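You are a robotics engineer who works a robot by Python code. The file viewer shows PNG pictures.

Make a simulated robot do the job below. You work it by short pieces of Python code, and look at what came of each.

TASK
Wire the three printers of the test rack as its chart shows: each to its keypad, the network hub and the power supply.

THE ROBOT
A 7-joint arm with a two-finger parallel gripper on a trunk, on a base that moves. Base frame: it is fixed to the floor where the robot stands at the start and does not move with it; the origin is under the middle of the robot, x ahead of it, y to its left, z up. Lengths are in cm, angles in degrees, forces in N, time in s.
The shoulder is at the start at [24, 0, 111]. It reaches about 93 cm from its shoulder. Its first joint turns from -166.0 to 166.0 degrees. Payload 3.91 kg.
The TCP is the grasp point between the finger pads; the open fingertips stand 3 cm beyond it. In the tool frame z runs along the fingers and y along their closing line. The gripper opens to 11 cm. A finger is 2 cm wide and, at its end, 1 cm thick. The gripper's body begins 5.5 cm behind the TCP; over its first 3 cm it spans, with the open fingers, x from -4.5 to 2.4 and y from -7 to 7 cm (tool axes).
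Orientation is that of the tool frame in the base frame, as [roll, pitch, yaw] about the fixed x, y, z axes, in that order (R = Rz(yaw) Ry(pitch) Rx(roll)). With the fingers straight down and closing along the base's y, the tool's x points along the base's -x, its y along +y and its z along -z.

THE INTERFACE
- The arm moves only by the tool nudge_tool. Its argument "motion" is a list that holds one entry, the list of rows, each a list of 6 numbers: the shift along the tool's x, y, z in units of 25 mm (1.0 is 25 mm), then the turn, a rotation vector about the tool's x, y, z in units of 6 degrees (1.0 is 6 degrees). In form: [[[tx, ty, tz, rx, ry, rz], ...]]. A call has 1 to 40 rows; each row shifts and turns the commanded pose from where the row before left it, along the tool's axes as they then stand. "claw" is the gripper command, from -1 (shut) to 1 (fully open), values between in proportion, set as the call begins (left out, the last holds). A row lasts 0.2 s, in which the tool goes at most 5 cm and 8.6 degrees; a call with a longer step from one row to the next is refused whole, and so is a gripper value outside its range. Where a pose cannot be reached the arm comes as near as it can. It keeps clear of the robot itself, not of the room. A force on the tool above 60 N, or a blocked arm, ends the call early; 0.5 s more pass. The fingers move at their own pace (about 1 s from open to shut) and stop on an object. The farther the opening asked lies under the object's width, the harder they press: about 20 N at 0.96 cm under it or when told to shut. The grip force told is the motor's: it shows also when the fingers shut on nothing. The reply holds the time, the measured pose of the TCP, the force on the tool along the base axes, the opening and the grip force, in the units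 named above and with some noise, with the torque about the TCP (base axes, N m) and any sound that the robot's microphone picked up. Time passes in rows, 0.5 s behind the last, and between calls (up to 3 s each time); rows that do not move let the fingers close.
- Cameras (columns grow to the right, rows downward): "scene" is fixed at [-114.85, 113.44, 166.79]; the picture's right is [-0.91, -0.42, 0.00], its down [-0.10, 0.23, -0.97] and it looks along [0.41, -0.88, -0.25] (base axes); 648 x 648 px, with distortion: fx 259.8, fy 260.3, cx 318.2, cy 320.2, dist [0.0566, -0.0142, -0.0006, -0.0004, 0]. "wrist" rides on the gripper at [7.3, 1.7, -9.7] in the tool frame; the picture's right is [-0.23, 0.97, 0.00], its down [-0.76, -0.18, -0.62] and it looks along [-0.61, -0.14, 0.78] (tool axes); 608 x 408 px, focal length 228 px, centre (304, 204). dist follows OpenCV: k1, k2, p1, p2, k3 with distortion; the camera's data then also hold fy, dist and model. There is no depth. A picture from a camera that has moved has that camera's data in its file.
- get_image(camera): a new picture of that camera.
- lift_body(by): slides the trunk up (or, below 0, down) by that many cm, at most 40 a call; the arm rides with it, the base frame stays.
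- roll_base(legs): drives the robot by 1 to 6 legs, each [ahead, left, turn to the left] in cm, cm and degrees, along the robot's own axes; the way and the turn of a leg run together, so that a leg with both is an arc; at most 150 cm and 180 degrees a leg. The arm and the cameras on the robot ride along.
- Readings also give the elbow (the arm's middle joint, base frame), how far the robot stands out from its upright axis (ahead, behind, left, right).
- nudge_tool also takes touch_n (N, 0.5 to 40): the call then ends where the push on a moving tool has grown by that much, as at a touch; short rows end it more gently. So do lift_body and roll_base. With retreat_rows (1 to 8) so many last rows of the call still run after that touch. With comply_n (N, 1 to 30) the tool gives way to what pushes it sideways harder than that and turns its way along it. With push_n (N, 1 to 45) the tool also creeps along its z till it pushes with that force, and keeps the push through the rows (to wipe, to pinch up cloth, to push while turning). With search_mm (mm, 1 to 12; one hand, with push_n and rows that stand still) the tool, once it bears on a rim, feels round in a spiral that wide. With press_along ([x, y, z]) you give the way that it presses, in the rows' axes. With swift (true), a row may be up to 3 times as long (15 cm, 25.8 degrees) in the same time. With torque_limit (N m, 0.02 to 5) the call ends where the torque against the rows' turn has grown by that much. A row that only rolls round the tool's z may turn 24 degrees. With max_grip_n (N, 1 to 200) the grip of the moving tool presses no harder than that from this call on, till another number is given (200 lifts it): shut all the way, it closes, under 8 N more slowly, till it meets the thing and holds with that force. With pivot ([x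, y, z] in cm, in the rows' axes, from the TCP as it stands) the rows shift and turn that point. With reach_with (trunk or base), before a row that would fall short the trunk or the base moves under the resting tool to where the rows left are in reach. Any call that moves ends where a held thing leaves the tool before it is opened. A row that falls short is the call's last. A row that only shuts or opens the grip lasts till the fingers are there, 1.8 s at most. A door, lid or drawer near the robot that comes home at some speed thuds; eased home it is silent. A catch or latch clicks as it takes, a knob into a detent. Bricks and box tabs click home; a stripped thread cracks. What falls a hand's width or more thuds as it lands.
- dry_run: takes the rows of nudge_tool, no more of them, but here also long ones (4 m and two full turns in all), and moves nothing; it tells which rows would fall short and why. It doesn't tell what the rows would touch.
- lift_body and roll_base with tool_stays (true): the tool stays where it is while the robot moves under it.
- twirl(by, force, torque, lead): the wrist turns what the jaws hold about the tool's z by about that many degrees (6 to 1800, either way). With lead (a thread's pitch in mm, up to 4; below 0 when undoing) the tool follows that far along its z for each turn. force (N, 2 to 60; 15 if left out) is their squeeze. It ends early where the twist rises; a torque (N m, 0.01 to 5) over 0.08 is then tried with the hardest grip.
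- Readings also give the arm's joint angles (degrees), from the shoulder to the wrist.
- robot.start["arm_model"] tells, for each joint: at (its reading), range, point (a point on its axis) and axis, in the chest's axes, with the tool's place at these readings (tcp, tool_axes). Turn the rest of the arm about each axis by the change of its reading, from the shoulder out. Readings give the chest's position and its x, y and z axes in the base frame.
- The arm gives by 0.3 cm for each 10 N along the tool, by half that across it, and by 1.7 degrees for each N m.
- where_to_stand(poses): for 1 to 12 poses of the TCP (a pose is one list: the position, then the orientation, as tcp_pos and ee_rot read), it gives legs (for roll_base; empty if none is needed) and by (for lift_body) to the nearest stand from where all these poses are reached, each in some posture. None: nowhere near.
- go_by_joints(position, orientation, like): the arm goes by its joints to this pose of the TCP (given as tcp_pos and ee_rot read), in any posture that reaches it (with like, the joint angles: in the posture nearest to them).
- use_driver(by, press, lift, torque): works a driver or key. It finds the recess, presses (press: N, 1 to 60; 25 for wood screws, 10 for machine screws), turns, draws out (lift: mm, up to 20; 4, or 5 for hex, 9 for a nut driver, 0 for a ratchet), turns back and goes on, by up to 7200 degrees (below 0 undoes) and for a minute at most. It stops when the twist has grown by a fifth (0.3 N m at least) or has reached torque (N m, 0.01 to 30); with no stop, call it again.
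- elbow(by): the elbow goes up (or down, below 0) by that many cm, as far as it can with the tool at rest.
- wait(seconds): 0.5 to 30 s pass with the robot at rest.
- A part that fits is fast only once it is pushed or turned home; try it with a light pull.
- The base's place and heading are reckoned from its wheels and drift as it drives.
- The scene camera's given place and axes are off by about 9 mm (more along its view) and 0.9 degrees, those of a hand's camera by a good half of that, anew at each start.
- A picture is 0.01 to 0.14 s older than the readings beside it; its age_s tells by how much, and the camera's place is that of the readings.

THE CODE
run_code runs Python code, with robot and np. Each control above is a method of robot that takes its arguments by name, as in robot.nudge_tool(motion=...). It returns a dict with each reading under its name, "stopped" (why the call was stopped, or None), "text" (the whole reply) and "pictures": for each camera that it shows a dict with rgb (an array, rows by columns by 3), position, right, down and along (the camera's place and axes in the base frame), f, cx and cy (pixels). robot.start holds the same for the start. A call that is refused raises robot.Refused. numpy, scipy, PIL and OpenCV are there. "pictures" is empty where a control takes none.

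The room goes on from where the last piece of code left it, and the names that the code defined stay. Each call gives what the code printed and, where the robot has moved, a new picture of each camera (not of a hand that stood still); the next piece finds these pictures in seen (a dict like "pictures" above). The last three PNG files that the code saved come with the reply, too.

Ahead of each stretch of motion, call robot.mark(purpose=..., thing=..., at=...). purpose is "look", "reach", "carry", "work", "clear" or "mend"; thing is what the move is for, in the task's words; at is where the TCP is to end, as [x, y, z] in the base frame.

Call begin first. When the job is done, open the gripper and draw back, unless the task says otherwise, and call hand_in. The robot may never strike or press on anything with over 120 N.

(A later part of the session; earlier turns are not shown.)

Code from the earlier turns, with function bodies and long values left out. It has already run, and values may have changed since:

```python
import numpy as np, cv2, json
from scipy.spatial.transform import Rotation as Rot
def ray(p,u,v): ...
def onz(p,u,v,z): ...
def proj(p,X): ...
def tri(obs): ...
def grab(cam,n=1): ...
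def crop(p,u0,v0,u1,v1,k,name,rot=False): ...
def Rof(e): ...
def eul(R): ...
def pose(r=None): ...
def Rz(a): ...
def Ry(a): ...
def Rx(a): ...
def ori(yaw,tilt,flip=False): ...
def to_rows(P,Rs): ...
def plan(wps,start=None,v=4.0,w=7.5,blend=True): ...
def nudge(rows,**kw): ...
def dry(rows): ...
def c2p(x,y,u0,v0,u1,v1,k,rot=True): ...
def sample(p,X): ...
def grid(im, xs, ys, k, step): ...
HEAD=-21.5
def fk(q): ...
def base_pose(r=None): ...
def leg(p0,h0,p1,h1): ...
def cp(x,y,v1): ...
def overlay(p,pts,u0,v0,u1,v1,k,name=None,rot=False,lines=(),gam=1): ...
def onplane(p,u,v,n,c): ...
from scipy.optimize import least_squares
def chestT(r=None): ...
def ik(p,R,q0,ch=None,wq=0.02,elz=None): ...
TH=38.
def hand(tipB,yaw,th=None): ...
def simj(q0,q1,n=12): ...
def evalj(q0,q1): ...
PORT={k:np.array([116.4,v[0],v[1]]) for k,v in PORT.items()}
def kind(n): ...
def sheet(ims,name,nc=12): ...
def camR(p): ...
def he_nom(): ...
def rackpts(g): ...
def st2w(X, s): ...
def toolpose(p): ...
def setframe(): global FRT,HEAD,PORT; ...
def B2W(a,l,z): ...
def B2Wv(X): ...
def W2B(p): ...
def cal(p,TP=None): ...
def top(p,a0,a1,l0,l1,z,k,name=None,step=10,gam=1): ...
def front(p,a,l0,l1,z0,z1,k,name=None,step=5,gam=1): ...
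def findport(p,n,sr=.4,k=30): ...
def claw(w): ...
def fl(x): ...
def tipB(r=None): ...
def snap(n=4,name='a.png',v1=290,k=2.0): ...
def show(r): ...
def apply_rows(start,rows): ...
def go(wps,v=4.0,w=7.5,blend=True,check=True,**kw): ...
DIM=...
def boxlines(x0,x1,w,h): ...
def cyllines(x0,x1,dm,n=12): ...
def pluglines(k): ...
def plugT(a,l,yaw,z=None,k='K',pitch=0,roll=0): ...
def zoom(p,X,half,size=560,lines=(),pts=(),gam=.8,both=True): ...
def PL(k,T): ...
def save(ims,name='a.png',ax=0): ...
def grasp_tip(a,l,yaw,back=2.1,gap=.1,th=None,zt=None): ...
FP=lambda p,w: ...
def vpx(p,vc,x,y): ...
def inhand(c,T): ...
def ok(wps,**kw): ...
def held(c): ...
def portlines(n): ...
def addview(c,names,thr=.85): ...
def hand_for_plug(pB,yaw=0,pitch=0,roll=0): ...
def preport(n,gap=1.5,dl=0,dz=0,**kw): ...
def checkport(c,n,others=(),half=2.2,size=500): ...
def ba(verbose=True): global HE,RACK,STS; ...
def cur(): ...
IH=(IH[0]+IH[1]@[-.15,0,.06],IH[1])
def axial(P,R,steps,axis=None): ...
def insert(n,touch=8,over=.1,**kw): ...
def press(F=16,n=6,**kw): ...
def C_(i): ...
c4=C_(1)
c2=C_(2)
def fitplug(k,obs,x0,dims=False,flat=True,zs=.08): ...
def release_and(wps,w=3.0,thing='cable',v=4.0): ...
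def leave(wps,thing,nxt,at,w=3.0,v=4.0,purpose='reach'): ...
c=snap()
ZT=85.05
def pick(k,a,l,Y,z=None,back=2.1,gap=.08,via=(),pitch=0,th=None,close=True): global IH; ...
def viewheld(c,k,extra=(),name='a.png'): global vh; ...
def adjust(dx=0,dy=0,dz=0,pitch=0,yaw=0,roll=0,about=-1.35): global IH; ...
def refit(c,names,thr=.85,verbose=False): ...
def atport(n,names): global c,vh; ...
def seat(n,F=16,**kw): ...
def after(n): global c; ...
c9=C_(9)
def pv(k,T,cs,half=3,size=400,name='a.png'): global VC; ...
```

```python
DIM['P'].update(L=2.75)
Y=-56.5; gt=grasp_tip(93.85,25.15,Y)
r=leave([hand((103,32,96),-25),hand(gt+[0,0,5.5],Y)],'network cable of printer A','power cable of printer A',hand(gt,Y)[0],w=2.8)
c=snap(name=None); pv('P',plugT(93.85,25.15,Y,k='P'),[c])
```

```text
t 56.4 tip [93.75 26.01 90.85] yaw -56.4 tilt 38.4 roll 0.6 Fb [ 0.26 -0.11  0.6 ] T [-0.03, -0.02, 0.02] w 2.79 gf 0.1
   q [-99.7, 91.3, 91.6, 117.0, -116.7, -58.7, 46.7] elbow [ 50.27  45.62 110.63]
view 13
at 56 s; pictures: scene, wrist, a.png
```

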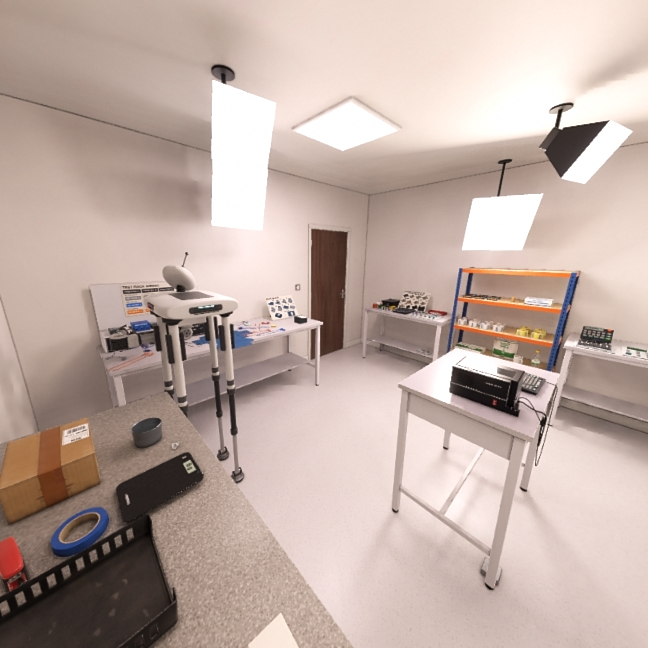

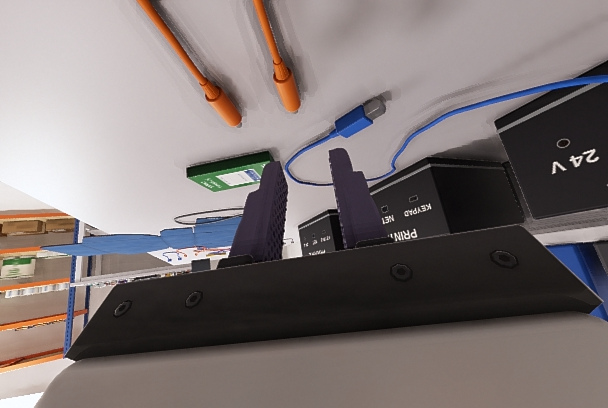

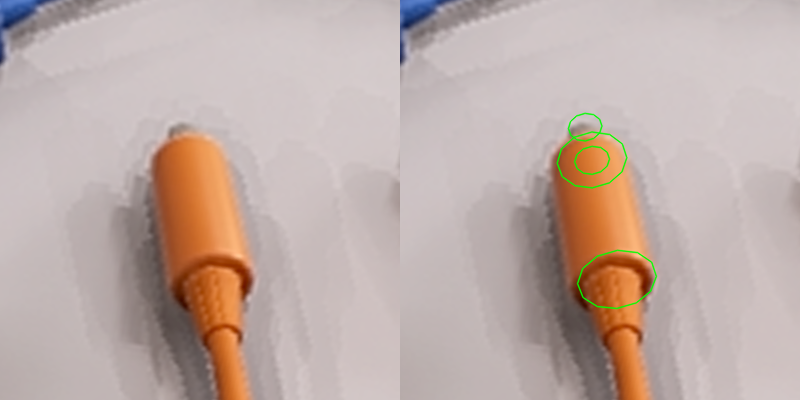

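```python
r=pick('P',93.87,25.2,-56.5,gap=.05)
```

```text
t 59.0 tip [93.04 26.14 85.69] yaw -56.3 tilt 38.0 roll 0.0 Fb [-0.91 -0.14 -0.1 ] T [0.01, 0.0, 0.02] w 2.79 gf 0.0
   q [-100.1, 87.4, 97.3, 116.4, -112.0, -56.6, 48.7] elbow [ 49.77  45.6  107.94]
t 59.8 tip [93.04 26.14 85.69] yaw -56.3 tilt 38.0 roll 0.0 Fb [ 0.4  -0.49 -0.5 ] T [-0.01, -0.01, -0.01] w 1.1 gf 19.7
   q [-100.1, 87.4, 97.3, 116.4, -112.0, -56.6, 48.7] elbow [ 49.77  45.6  107.94]
    mean force: [-0.08, 0.22, -0.05]
view 14
IH [-0.94  0.    3.82]
at 60 s; pictures: scene, wrist, a.png
```

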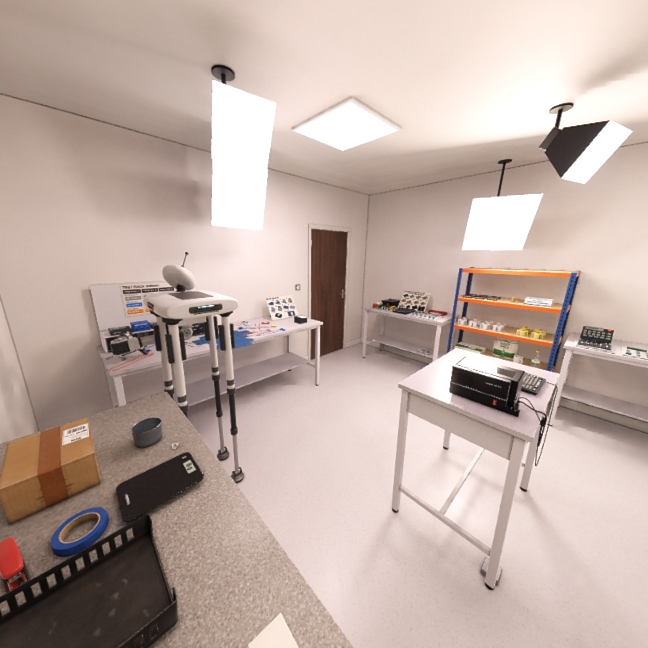

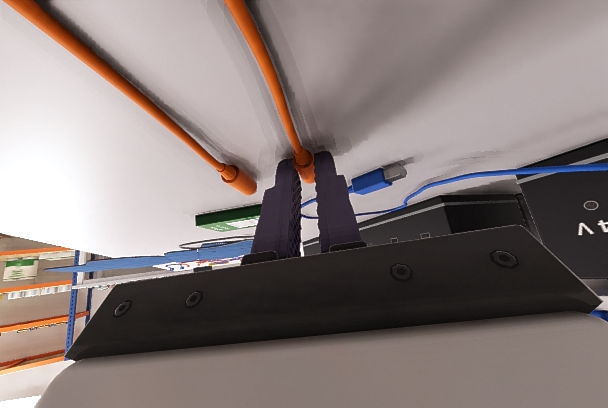

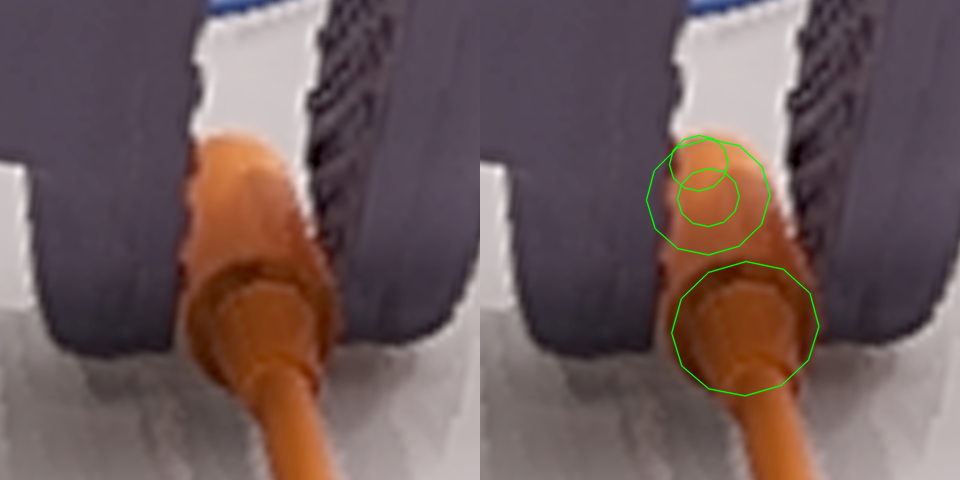

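```python
adjust(dy=.03,dz=.04)
robot.mark(purpose='carry',thing='power cable to printer A, 24 V port',at=fl(hand_for_plug(PORT['AP'])[0]))
r=go([hand((94,26,91),-52),preport('AP',9,-1,2.5,yaw=-10),preport('AP',3,0,1.2),preport('AP')],v=3)
atport('AP',['BK','BN','BP'])
```

```text
t 62.6 tip [112.87  30.96  89.76] yaw -0.2 tilt 37.9 roll 0.2 Fb [-0.37 -0.14 -0.7 ] T [0.01, 0.01, -0.04] w 1.09 gf 19.8
   q [-73.9, 104.1, 105.7, 101.9, -77.5, -39.3, -38.4] elbow [ 65.58  42.32 118.64]
view 15
BK [-0.03  0.03] 0.94; BN [-0.03  0.03] 0.88; BP [-0.03  0.  ] 0.94; 
pose shift [ 0.    0.03 -0.03] res 0.20223528530021895
plug tip - port [-1.48  0.17 -0.23] axis [57.3  -0.22 -0.18]
at 63 s; pictures: scene, wrist, a.png
```

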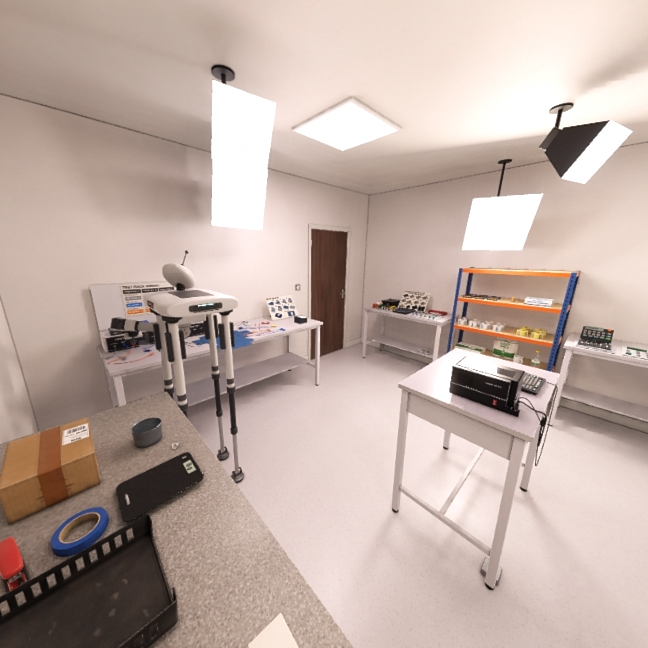

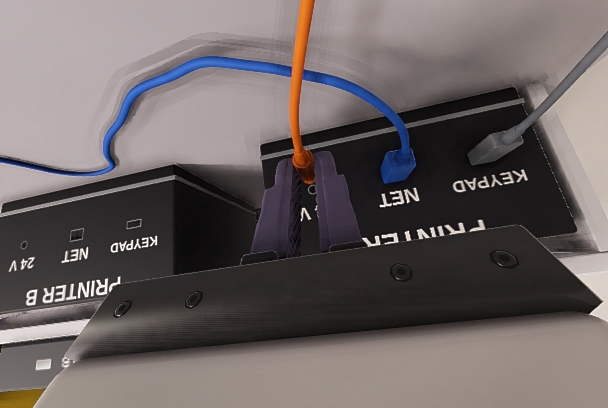

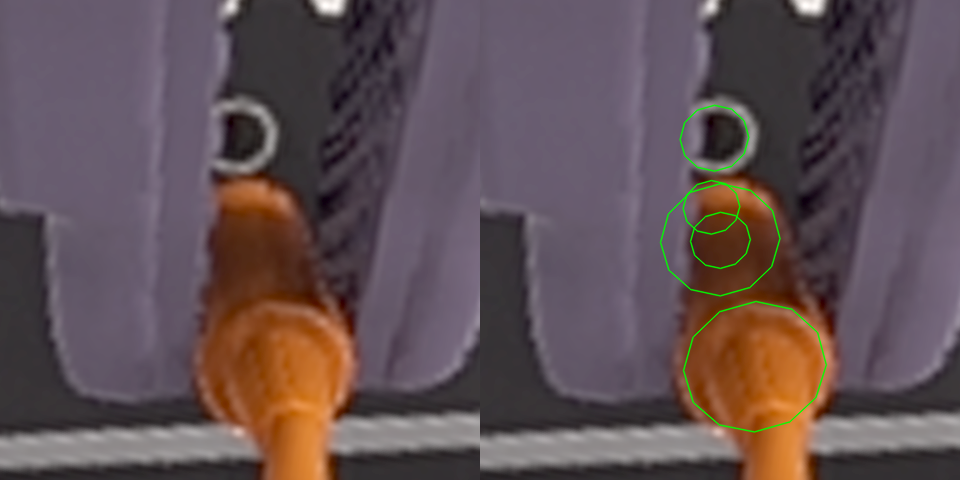

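```python
robot.mark(purpose='work',thing='power cable into printer A, 24 V port',at=fl(hand_for_plug(PORT['AP'])[0]))
print(seat('AP',dl=-.02)); after('AP')
```

```text
t 66.0 tip [114.91  30.9   90.1 ] yaw 0.1 tilt 37.8 roll -0.2 Fb [-0.32 -0.55  0.6 ] T [0.02, 0.02, 0.0] w 1.1 gf 19.8
   q [-71.0, 103.6, 105.5, 97.8, -79.6, -39.8, -36.8] elbow [ 67.48  41.81 118.55]
    stopped in row 12: the force on the tool changed by as much as was asked; the commanded pose now lies on the row's line, as far along as the tool got
body front - port [-0.3   0.12  0.11]
t 67.5 tip [115.3   30.76  90.15] yaw 0.2 tilt 37.2 roll -0.4 Fb [-13.37  -1.73   0.4 ] T [0.1, 0.29, -0.03] w 1.1 gf 20.0
   q [-70.1, 103.2, 105.4, 96.3, -80.9, -40.6, -35.3] elbow [ 68.1   41.27 118.35]
    mean force: [-9.43, 1.97, -0.05]
    heard: snap
body front - port [ 0.1  -0.03  0.15]
True
view 16
at 68 s; pictures: scene, wrist, a.png
```

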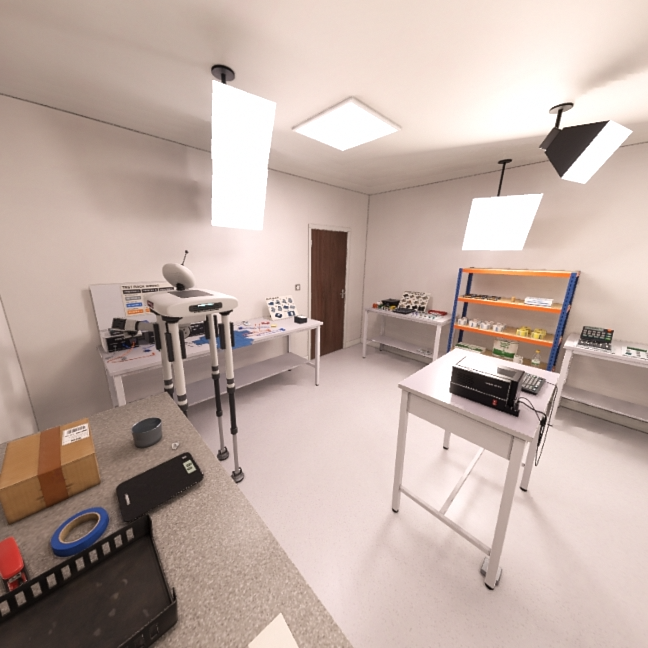

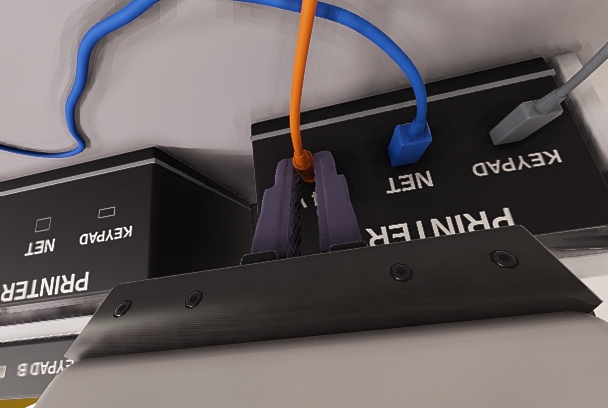

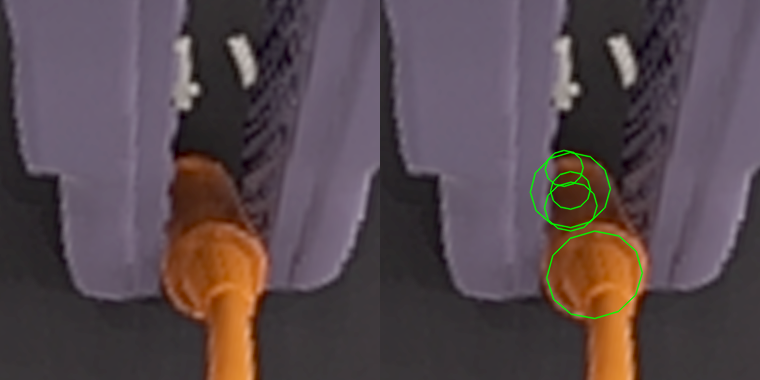

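```python
r=leave([hand((104,31,97),40),hand((95,36,97),105)],'power cable of printer A','keypad cable of printer A, free end',hand((92,40,85.75),135)[0],w=3.0)
c=snap(name=None); top(c,75,118,22,58,85.4,22,'a.png',step=5);
```

```text
t 72.6 tip [95.38 35.96 96.67] yaw 105.0 tilt 38.0 roll -1.0 Fb [-0.06 -0.13 -0.5 ] T [0.0, -0.01, 0.01] w 2.98 gf 0.1
   q [-69.1, 107.1, 96.5, 107.6, -80.2, -108.4, -140.3] elbow [ 68.06  40.22 121.53]
view 17
at 73 s; pictures: scene, wrist, a.png
```

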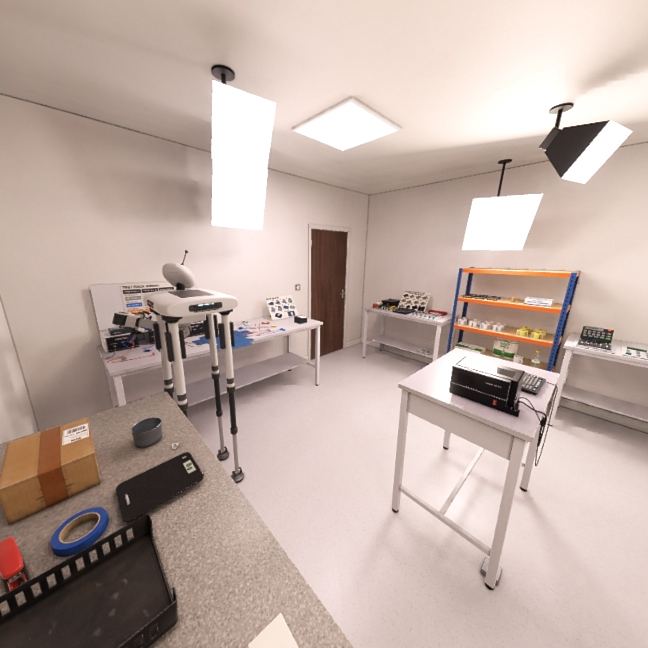

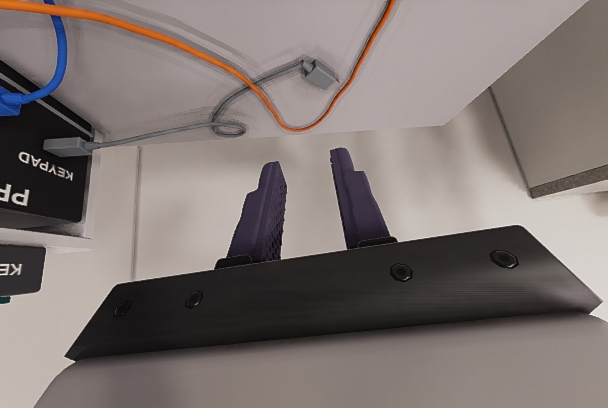

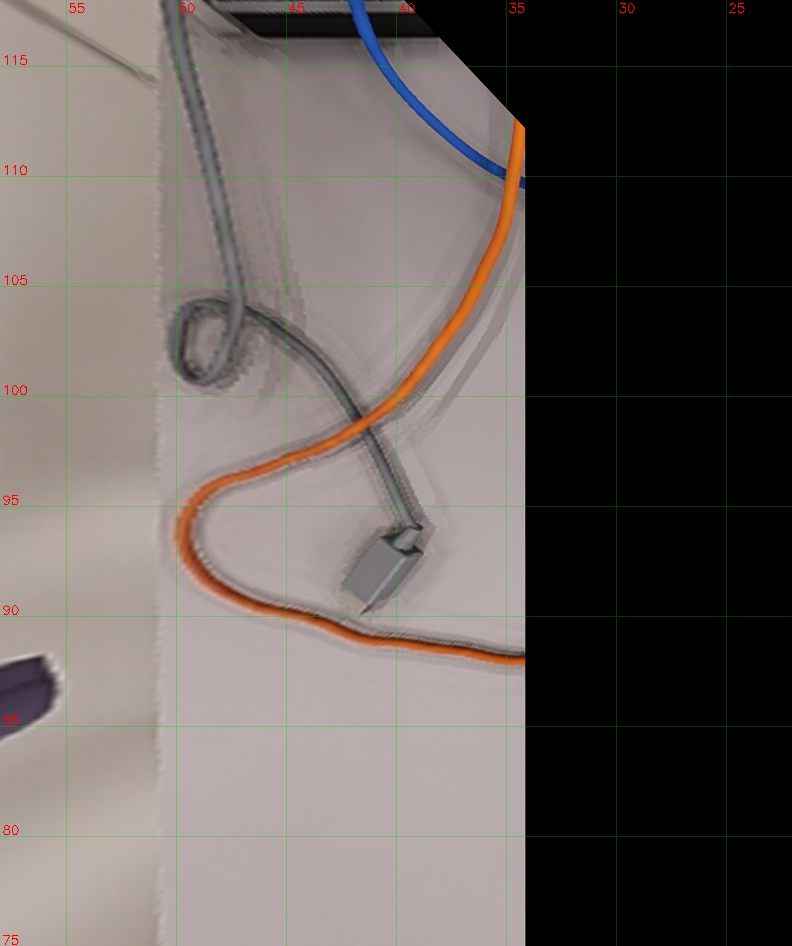

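```python
def top2(p,a0,a1,l0,l1,z,k,**kw): return top(p,a0,a1,l0,l1,z,k,**kw)
Y=80.; ga=np.array([90.25,45.6])
gt=np.r_[ga+np.cos(np.radians(TH))*np.array([np.cos(np.radians(Y)),np.sin(np.radians(Y))]),ZT+.03+np.sin(np.radians(TH))]
print(gt, ok([hand(gt+[0,0,3],Y),hand(gt,Y),hand((88,46,91),85),hand((83,42,92),95),hand((81,32,91),105),hand((81,31,87),105)])[1])
robot.mark(purpose='mend',thing='power cable of printer A, lying over the keypad cable',at=fl(hand(gt,Y)[0]))
r=go([hand(gt+[0,0,3.5],Y)],claw=claw(2.0))
c=snap(name=None); top(c,84,98,38,53,85.27,45,'a.png',step=1);
```

```text
[90.39 46.38 85.7 ] every row is in reach
t 74.1 tip [90.14 46.34 89.  ] yaw 80.1 tilt 38.1 roll 0.0 Fb [-0.59  0.42 -0.5 ] T [0.03, -0.03, 0.02] w 1.95 gf 0.1
   q [-90.4, 105.0, 104.5, 120.1, -60.1, -84.6, -115.6] elbow [ 55.7   44.58 119.08]
view 18
at 74 s; pictures: scene, wrist, a.png
```

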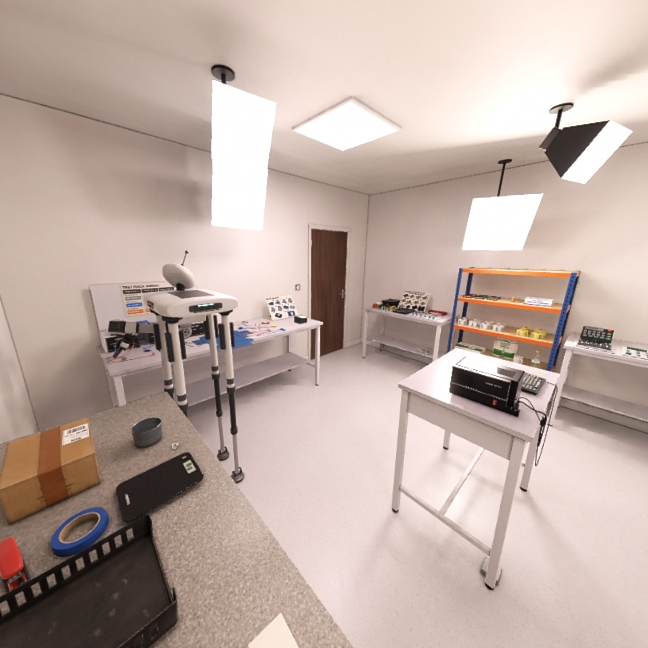

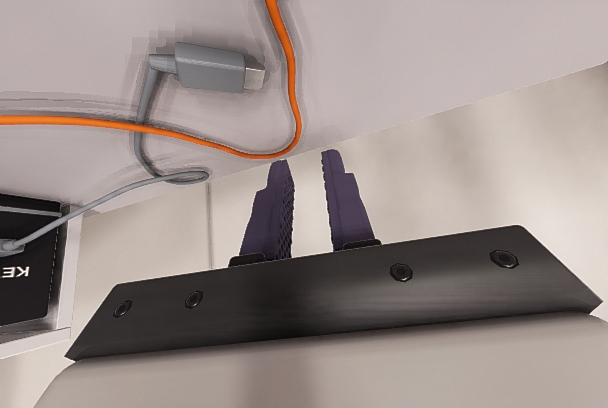

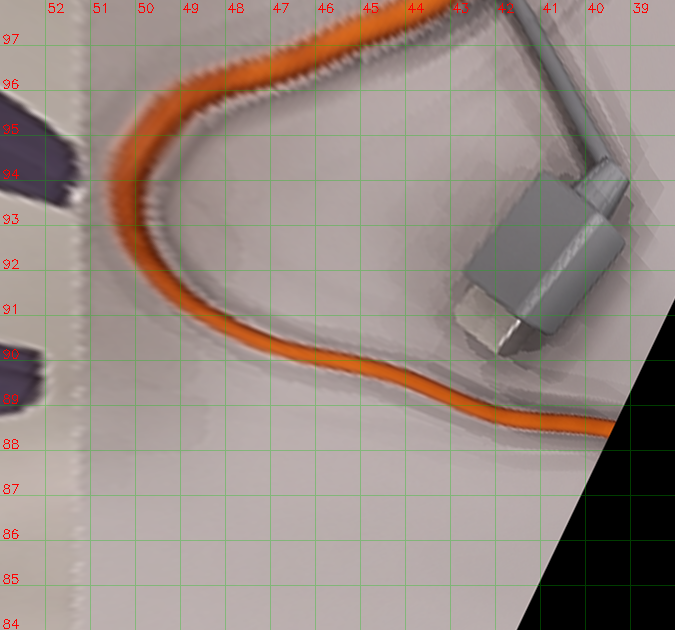

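```python
th=22; gt=np.r_[90.0+.16,45.6+.91,ZT+.0+np.sin(np.radians(th))]
r=go([hand(gt+[0,0,1.2],Y,th),hand(gt,Y,th)],v=.9,touch_n=4)
r=nudge([[0]*6],claw=-1.0)
c=snap(name=None); i1,_=zoom(c,B2W(*gt),3,size=400,both=False); save([i1])
```

```text
t 76.1 tip [90.39 46.68 85.58] yaw 79.8 tilt 22.1 roll -0.0 Fb [ 0.31  1.41 -0.5 ] T [-0.04, 0.02, -0.01] w 1.95 gf 0.0
   q [-92.4, 99.8, 102.6, 111.3, -72.5, -78.7, -102.7] elbow [ 54.68  45.31 116.39]
t 76.8 tip [90.39 46.67 85.58] yaw 79.8 tilt 22.0 roll 0.0 Fb [-0.51 -0.63 -0.5 ] T [-0.01, -0.02, 0.01] w 0.23 gf 19.7
   q [-92.4, 99.8, 102.6, 111.3, -72.5, -78.7, -102.7] elbow [ 54.68  45.31 116.39]
    mean force: [0.2, -0.23, 0.14]
view 19
at 77 s; pictures: scene, wrist, a.png
```

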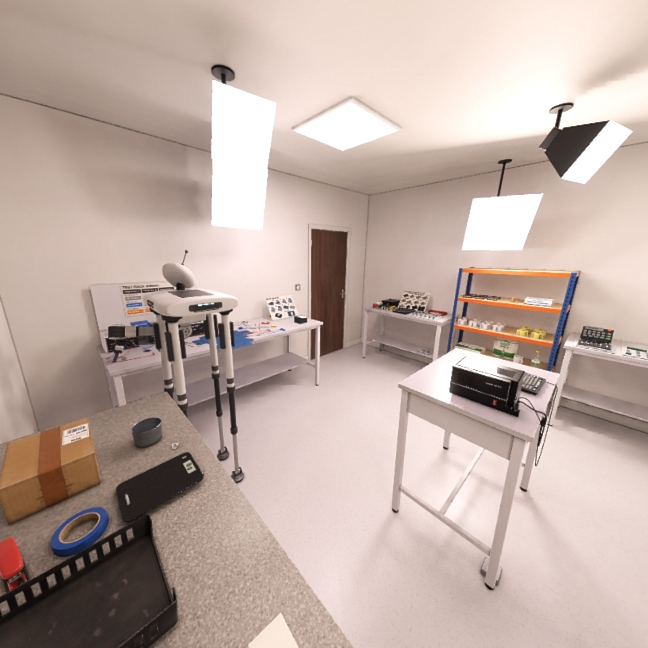

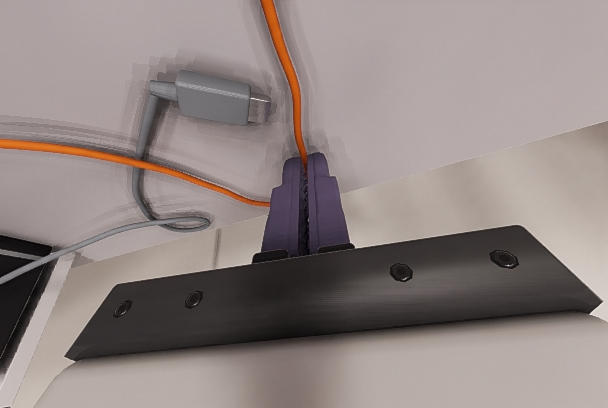

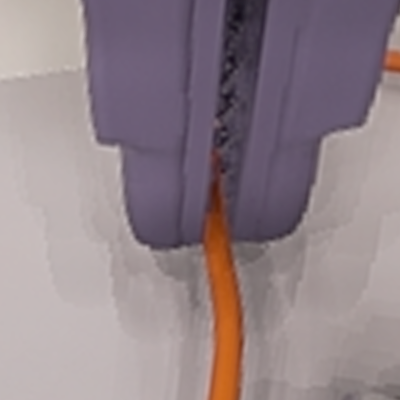

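```python
robot.mark(purpose='mend',thing='power cable of printer A, laid clear of the keypad cable',at=fl(hand((82,33,86.3),15,th)[0]))
r=go([hand((89,46.5,91.5),78,th),hand((84.5,43.5,92.5),55,th),hand((82,35,91.5),22,th),hand((82,33,86.3),15,th)],v=2.0,touch_n=4)
c=snap()
```

```text
t 87.3 tip [82.07 33.01 86.4 ] yaw 15.1 tilt 22.1 roll -0.0 Fb [-0.04  0.09  0.  ] T [0.0, 0.0, 0.02] w 0.2 gf 19.9
   q [-115.5, 99.1, 98.8, 142.0, -72.3, -61.6, -47.4] elbow [ 40.51  43.14 116.25]
view 20
at 87 s; pictures: scene, wrist, a.png
```

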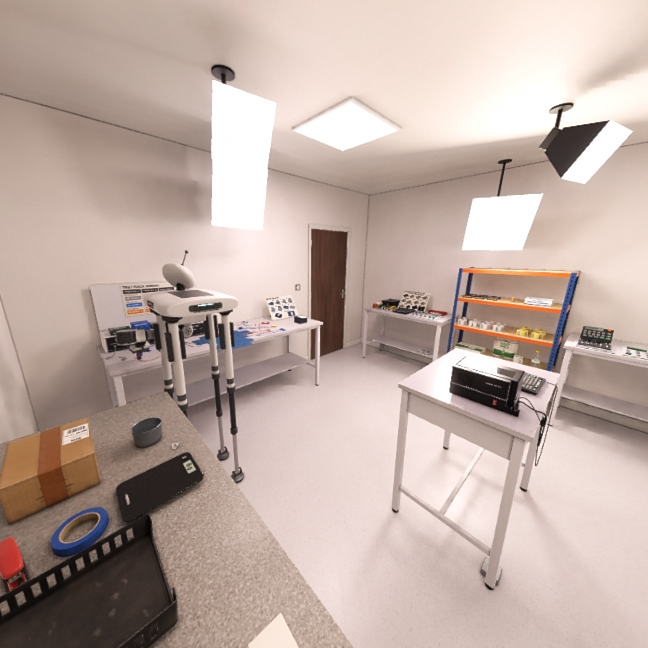

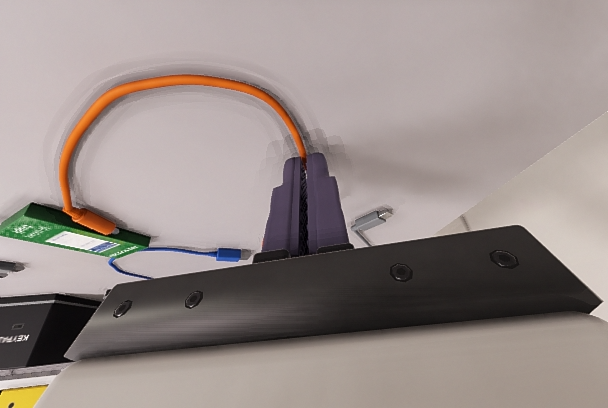

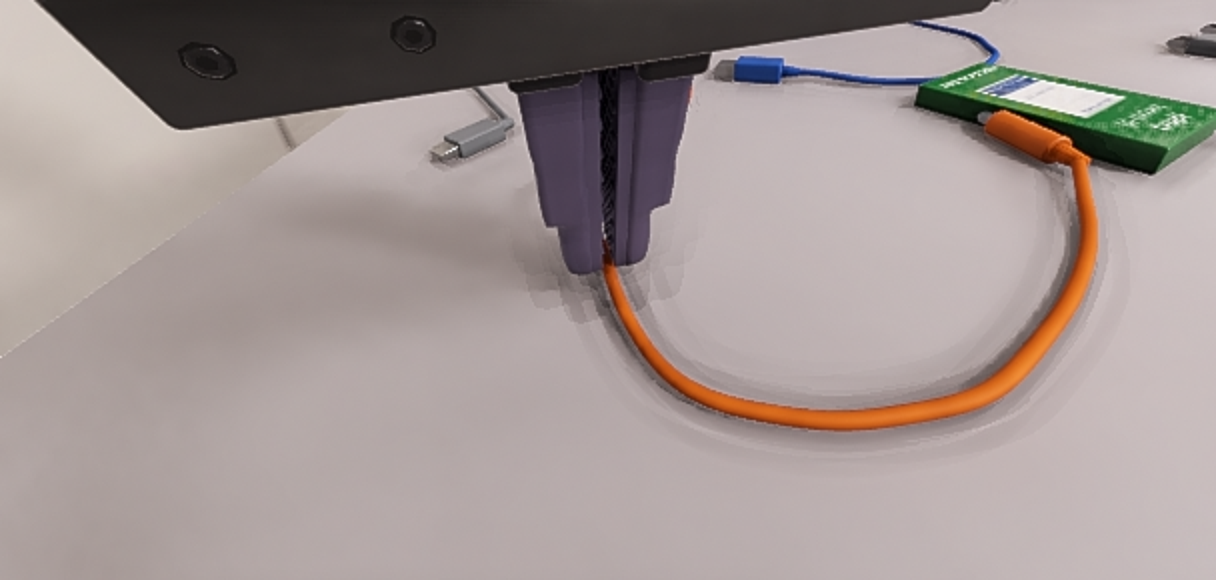

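```python
a=top(c,74,106,4,46,85.6,20,step=5); b=top(c4,74,106,4,46,86.2,20,step=5)
i1,_=zoom(c,B2W(89,18,85.6),6,size=840,both=False)
save([a,i1[250:600]])
for cc,pts in [(c4,[(957,378),(1134,369),(1180,433),(985,441)]),]:
    print([W2B(onz(cc,*c2p(x,y,0,0,608,290,2.4),86.1))[:2] for x,y in pts])
print([W2B(onz(c,*c2p(x,y,0,0,608,290,2.0),86.1))[:2] for x,y in [(918,88),(992,66),(1172,147)]])
```

```text
[array([96.94, 12.67]), array([88.6 ,  7.61]), array([86.6 , 12.49]), array([94.3 , 17.25])]
[array([93.91, 17.66]), array([96.48, 12.52]), array([86.75, 12.54])]
at 87 s; pictures: a.png
```

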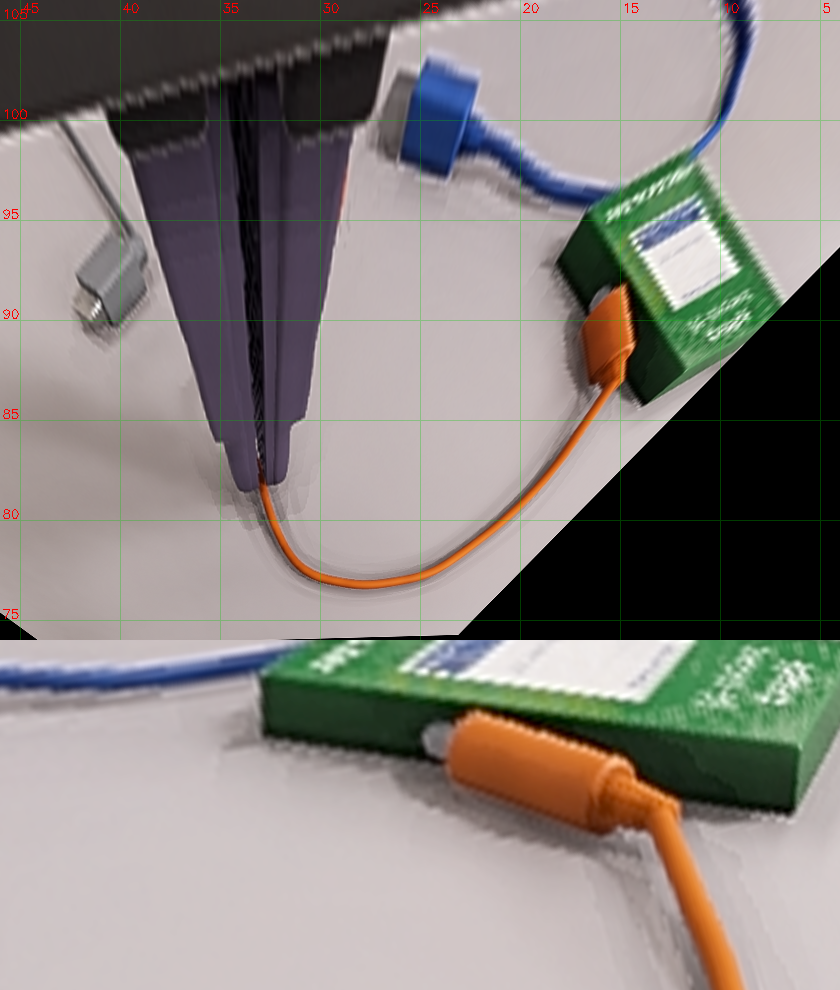

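```python
r=go([hand((82.2,38.5,86.2),15,th)],v=1.5)
c=snap(name=None); top(c,74,106,4,46,85.6,16,'a.png',step=5);
```

```text
t 89.0 tip [82.23 38.53 86.11] yaw 14.8 tilt 22.0 roll -0.1 Fb [-0.21 -0.29 -0.4 ] T [-0.03, -0.01, 0.05] w 0.2 gf 19.7
   q [-117.5, 100.3, 100.4, 134.5, -76.9, -56.9, -36.6] elbow [ 39.19  42.78 117.  ]
view 21
at 89 s; pictures: scene, wrist, a.png
```

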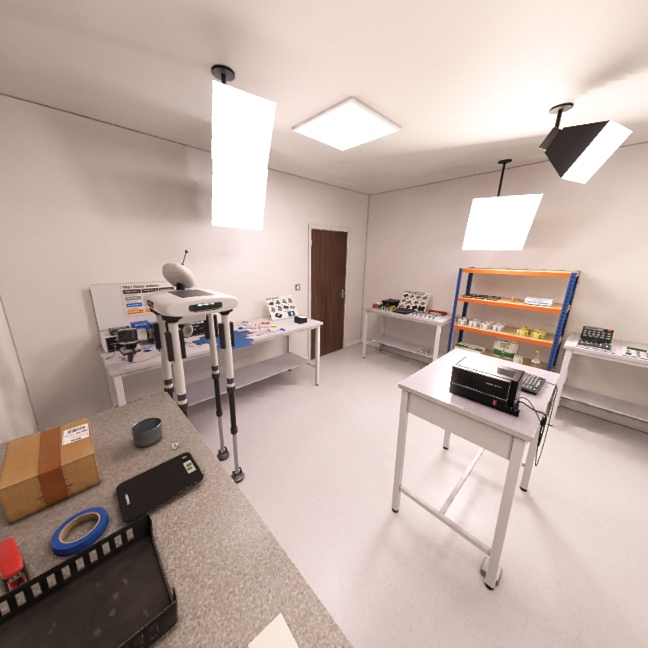

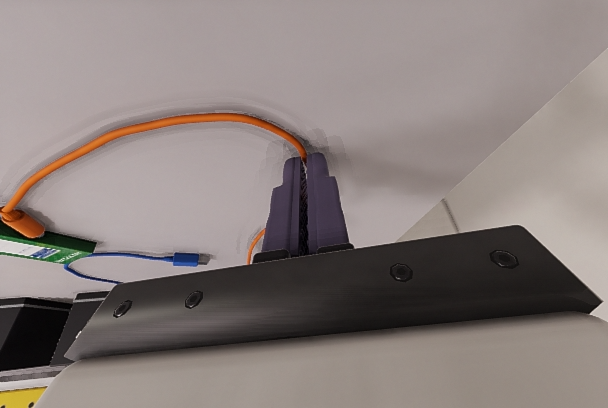

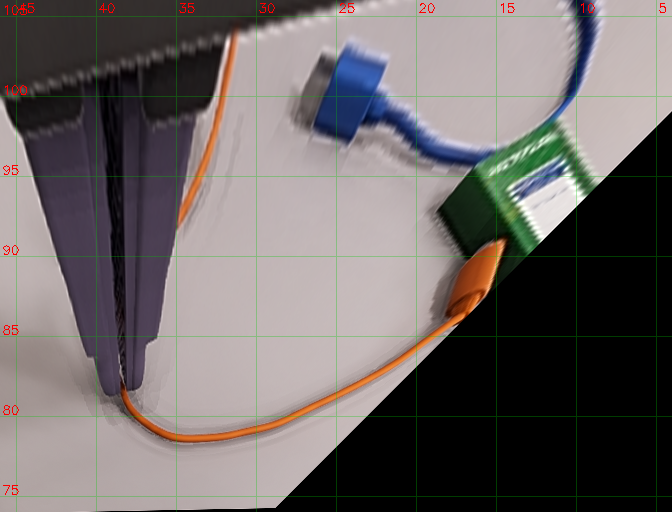

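```python
c18=C_(18);c19=C_(19)
pv('K',plugT(91.2,41.3,141,k='K'),[c18,c19],size=400)
Y=141; gt=grasp_tip(91.2,41.3,Y)
print(ok([hand((85,38,93),30,28),hand((91,38,94),90),hand(gt+[0,0,5],Y),hand(gt,Y)])[1])
print(ik(*hand(gt,Y),np.array([-60,100,100,100,-90,-105,-165.]),elz=116))
```

```text
every row is in reach
(array([ -65.59,   99.58,  110.2 ,   89.99,  -88.94, -106.44, -162.66]), np.float64(0.00014862327385601473), array([ 70.45,  40.51, 115.95]))
at 89 s; pictures: scene, wrist, a.png
```

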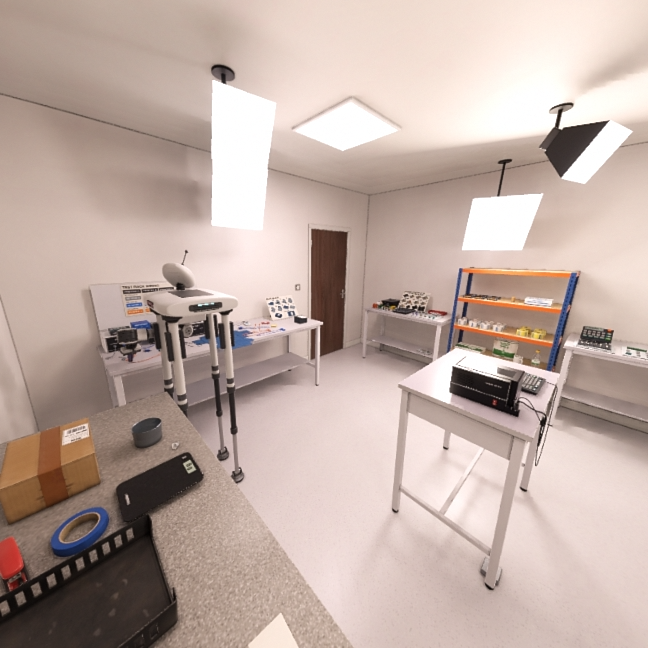

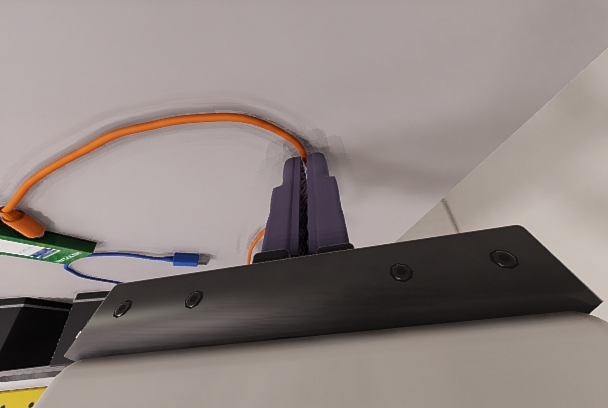

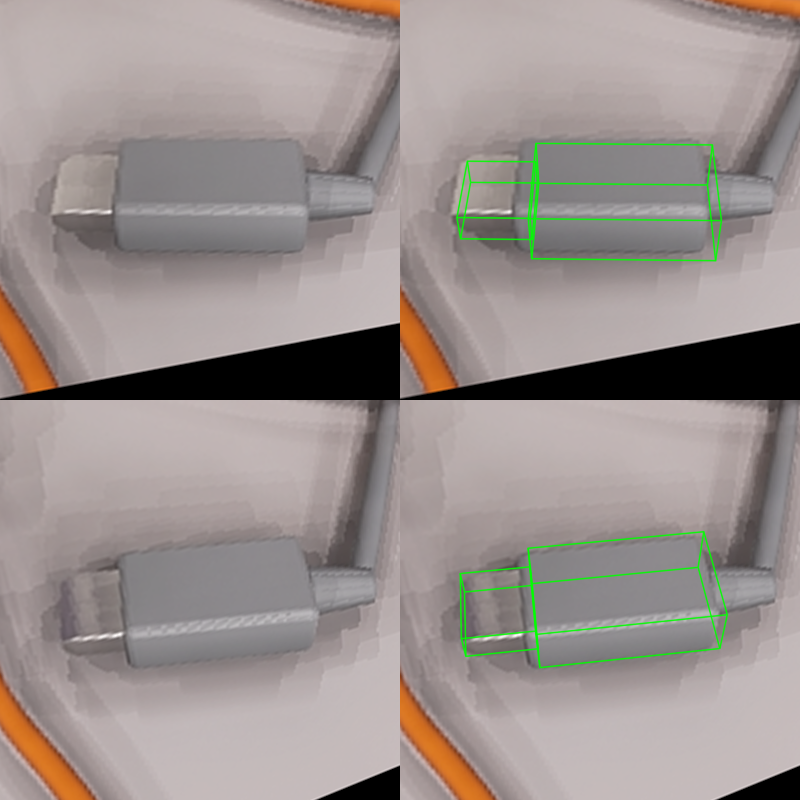

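```python
Y=141; gt=grasp_tip(91.08,41.44,Y)
robot.mark(purpose='clear',thing='power cable of printer A',at=fl(hand((82.2,38.5,90),15,th)[0]))
st=cur(); p2=hand((82.5,38.5,90.5),17,th)
r=nudge([[0]*6]*2+plan([p2],start=st,v=2.5,blend=False),claw=claw(2.9))
robot.mark(purpose='reach',thing='keypad cable of printer A, free end',at=fl(hand(gt,Y)[0]))
r=nudge(plan([hand((86,38.5,94),40,30),hand((91,39,94),95),hand(gt+[0,0,5.5],Y)],start=p2))
c=snap(); pv('K',plugT(91.08,41.44,141,k='K'),[c],name='b.png')
```

```text
t 90.8 tip [82.49 38.24 90.58] yaw 17.0 tilt 22.0 roll 0.0 Fb [ 0.41  0.05 -0.5 ] T [0.0, -0.03, 0.03] w 2.92 gf 0.1
   q [-117.9, 105.9, 94.3, 135.0, -84.7, -58.0, -38.3] elbow [ 39.53  41.81 120.48]
t 95.1 tip [92.31 40.54 91.09] yaw 141.4 tilt 38.1 roll 0.4 Fb [-0.05  0.41 -0.6 ] T [-0.01, -0.03, 0.01] w 2.92 gf 0.0
   q [-65.0, 108.3, 111.5, 90.4, -97.0, -105.6, -160.4] elbow [ 70.37  39.07 121.09]
view 22
at 95 s; pictures: scene, wrist, a.png, b.png
```

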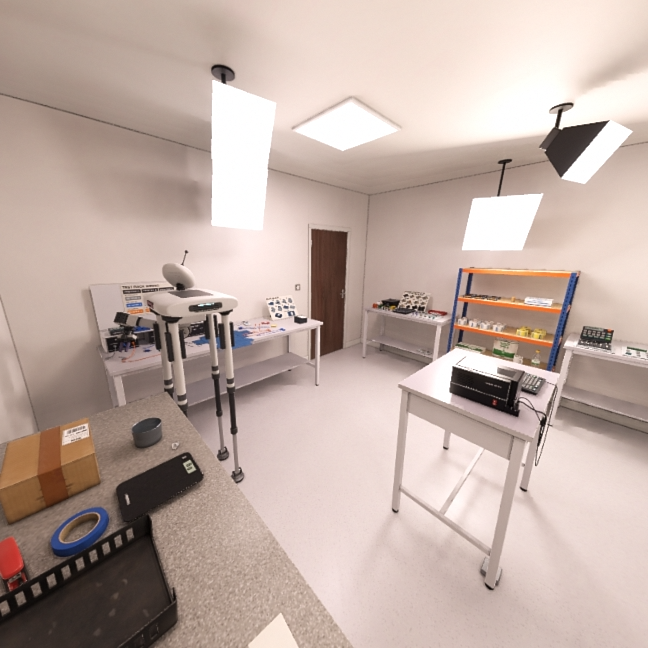

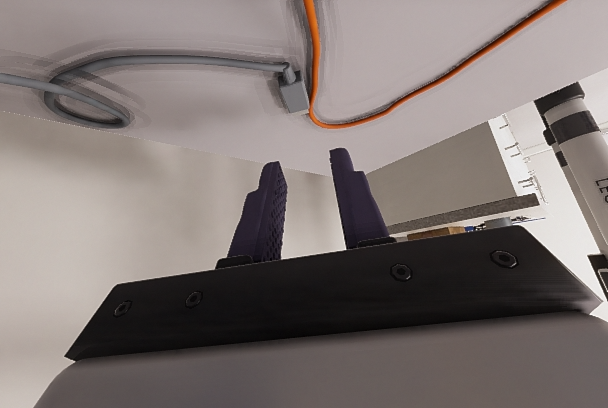

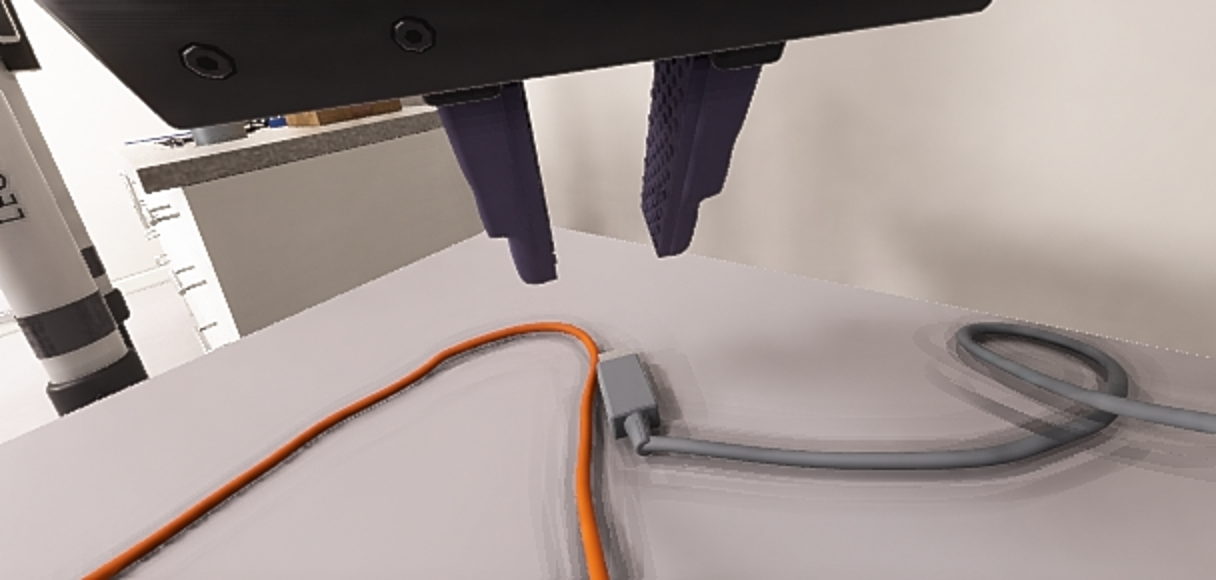

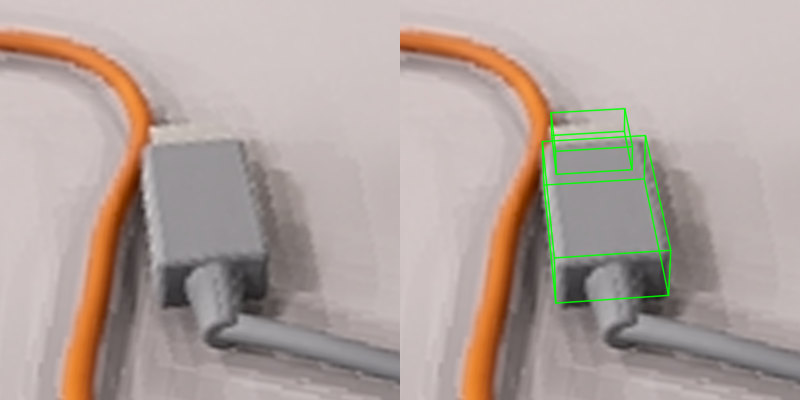

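```python
def plugtop(c,a,l,Y,z,k=70,x0=-7,x1=2,hw=4,name='a.png'):
    T=plugT(a,l,Y,z); xs=x1-np.arange(int((x1-x0)*k))/k; ys=hw-np.arange(int(2*hw*k))/k
    Yy,Xx=np.meshgrid(ys,xs); im=sample(c,T[0]+np.stack([Xx,Yy,0*Xx],-1)@T[1].T)
    im=grid(im,(hw,-hw),(x1,x0),k,1)
    if name: save([im],name)
    return im
save([plugtop(c,91.1,41.4,141,ZT+.2),plugtop(c,91.1,41.4,141,ZT+.85)],ax=1)
```

```text
at 95 s; pictures: a.png
```

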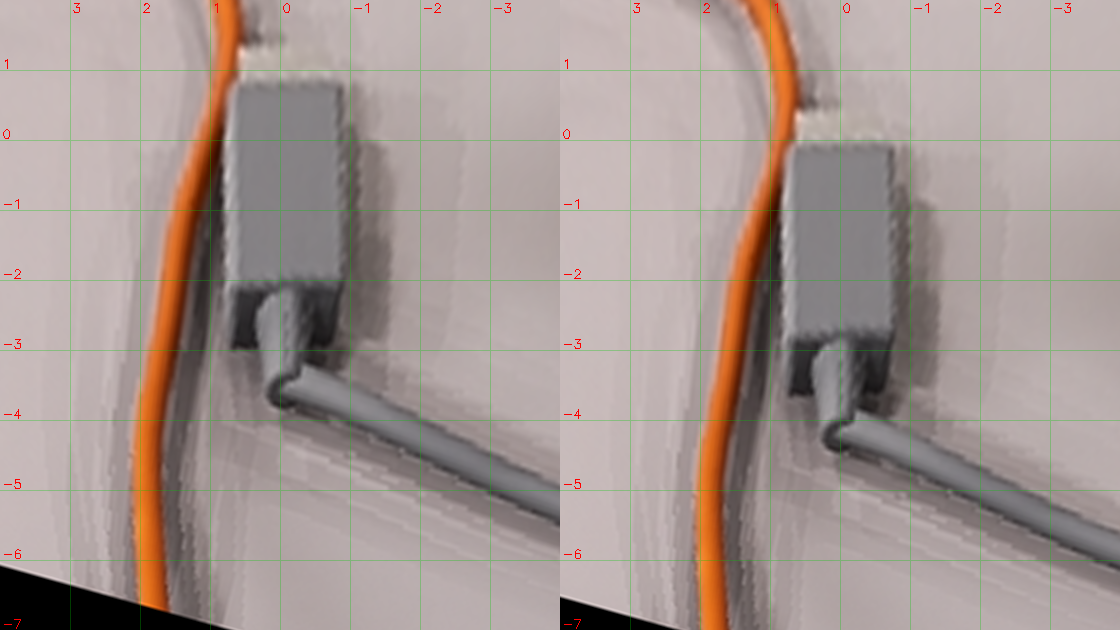

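```python
Y=141; ly=np.array([-np.sin(np.radians(Y)),np.cos(np.radians(Y)),0]); lx=np.array([np.cos(np.radians(Y)),np.sin(np.radians(Y)),0])
pa,pl=np.array([91.1,41.4])-.05*lx[:2]
g0=grasp_tip(pa,pl,Y,back=3.0,gap=.05)-.6*ly; g1=grasp_tip(pa,pl,Y,back=2.1,gap=.05)
st=cur(); rows=plan([hand(g0+[0,0,1.5],Y)],start=st,v=1.0)+plan([hand(g0,Y),hand(g1,Y)],start=hand(g0+[0,0,1.5],Y),v=.3,blend=False)
r=nudge(rows,touch_n=3)
c=snap(name=None); T=plugT(pa,pl,Y); i1,_=zoom(c,T[0]+T[1]@[-1.5,0,0],3,size=440,lines=PL('K',T)); save([i1])
```

```text
t 98.8 tip [93.22 40.44 85.94] yaw 141.2 tilt 38.1 roll -0.0 Fb [0.56 0.22 1.  ] T [-0.04, 0.01, -0.01] w 2.92 gf 0.1
   q [-62.7, 102.7, 114.1, 87.5, -92.7, -103.4, -161.7] elbow [ 71.86  39.5  117.51]
    stopped in row 13: the force on the tool changed by as much as was asked; the commanded pose now lies on the row's line, as far along as the tool got
view 23
at 99 s; pictures: scene, wrist, a.png
```

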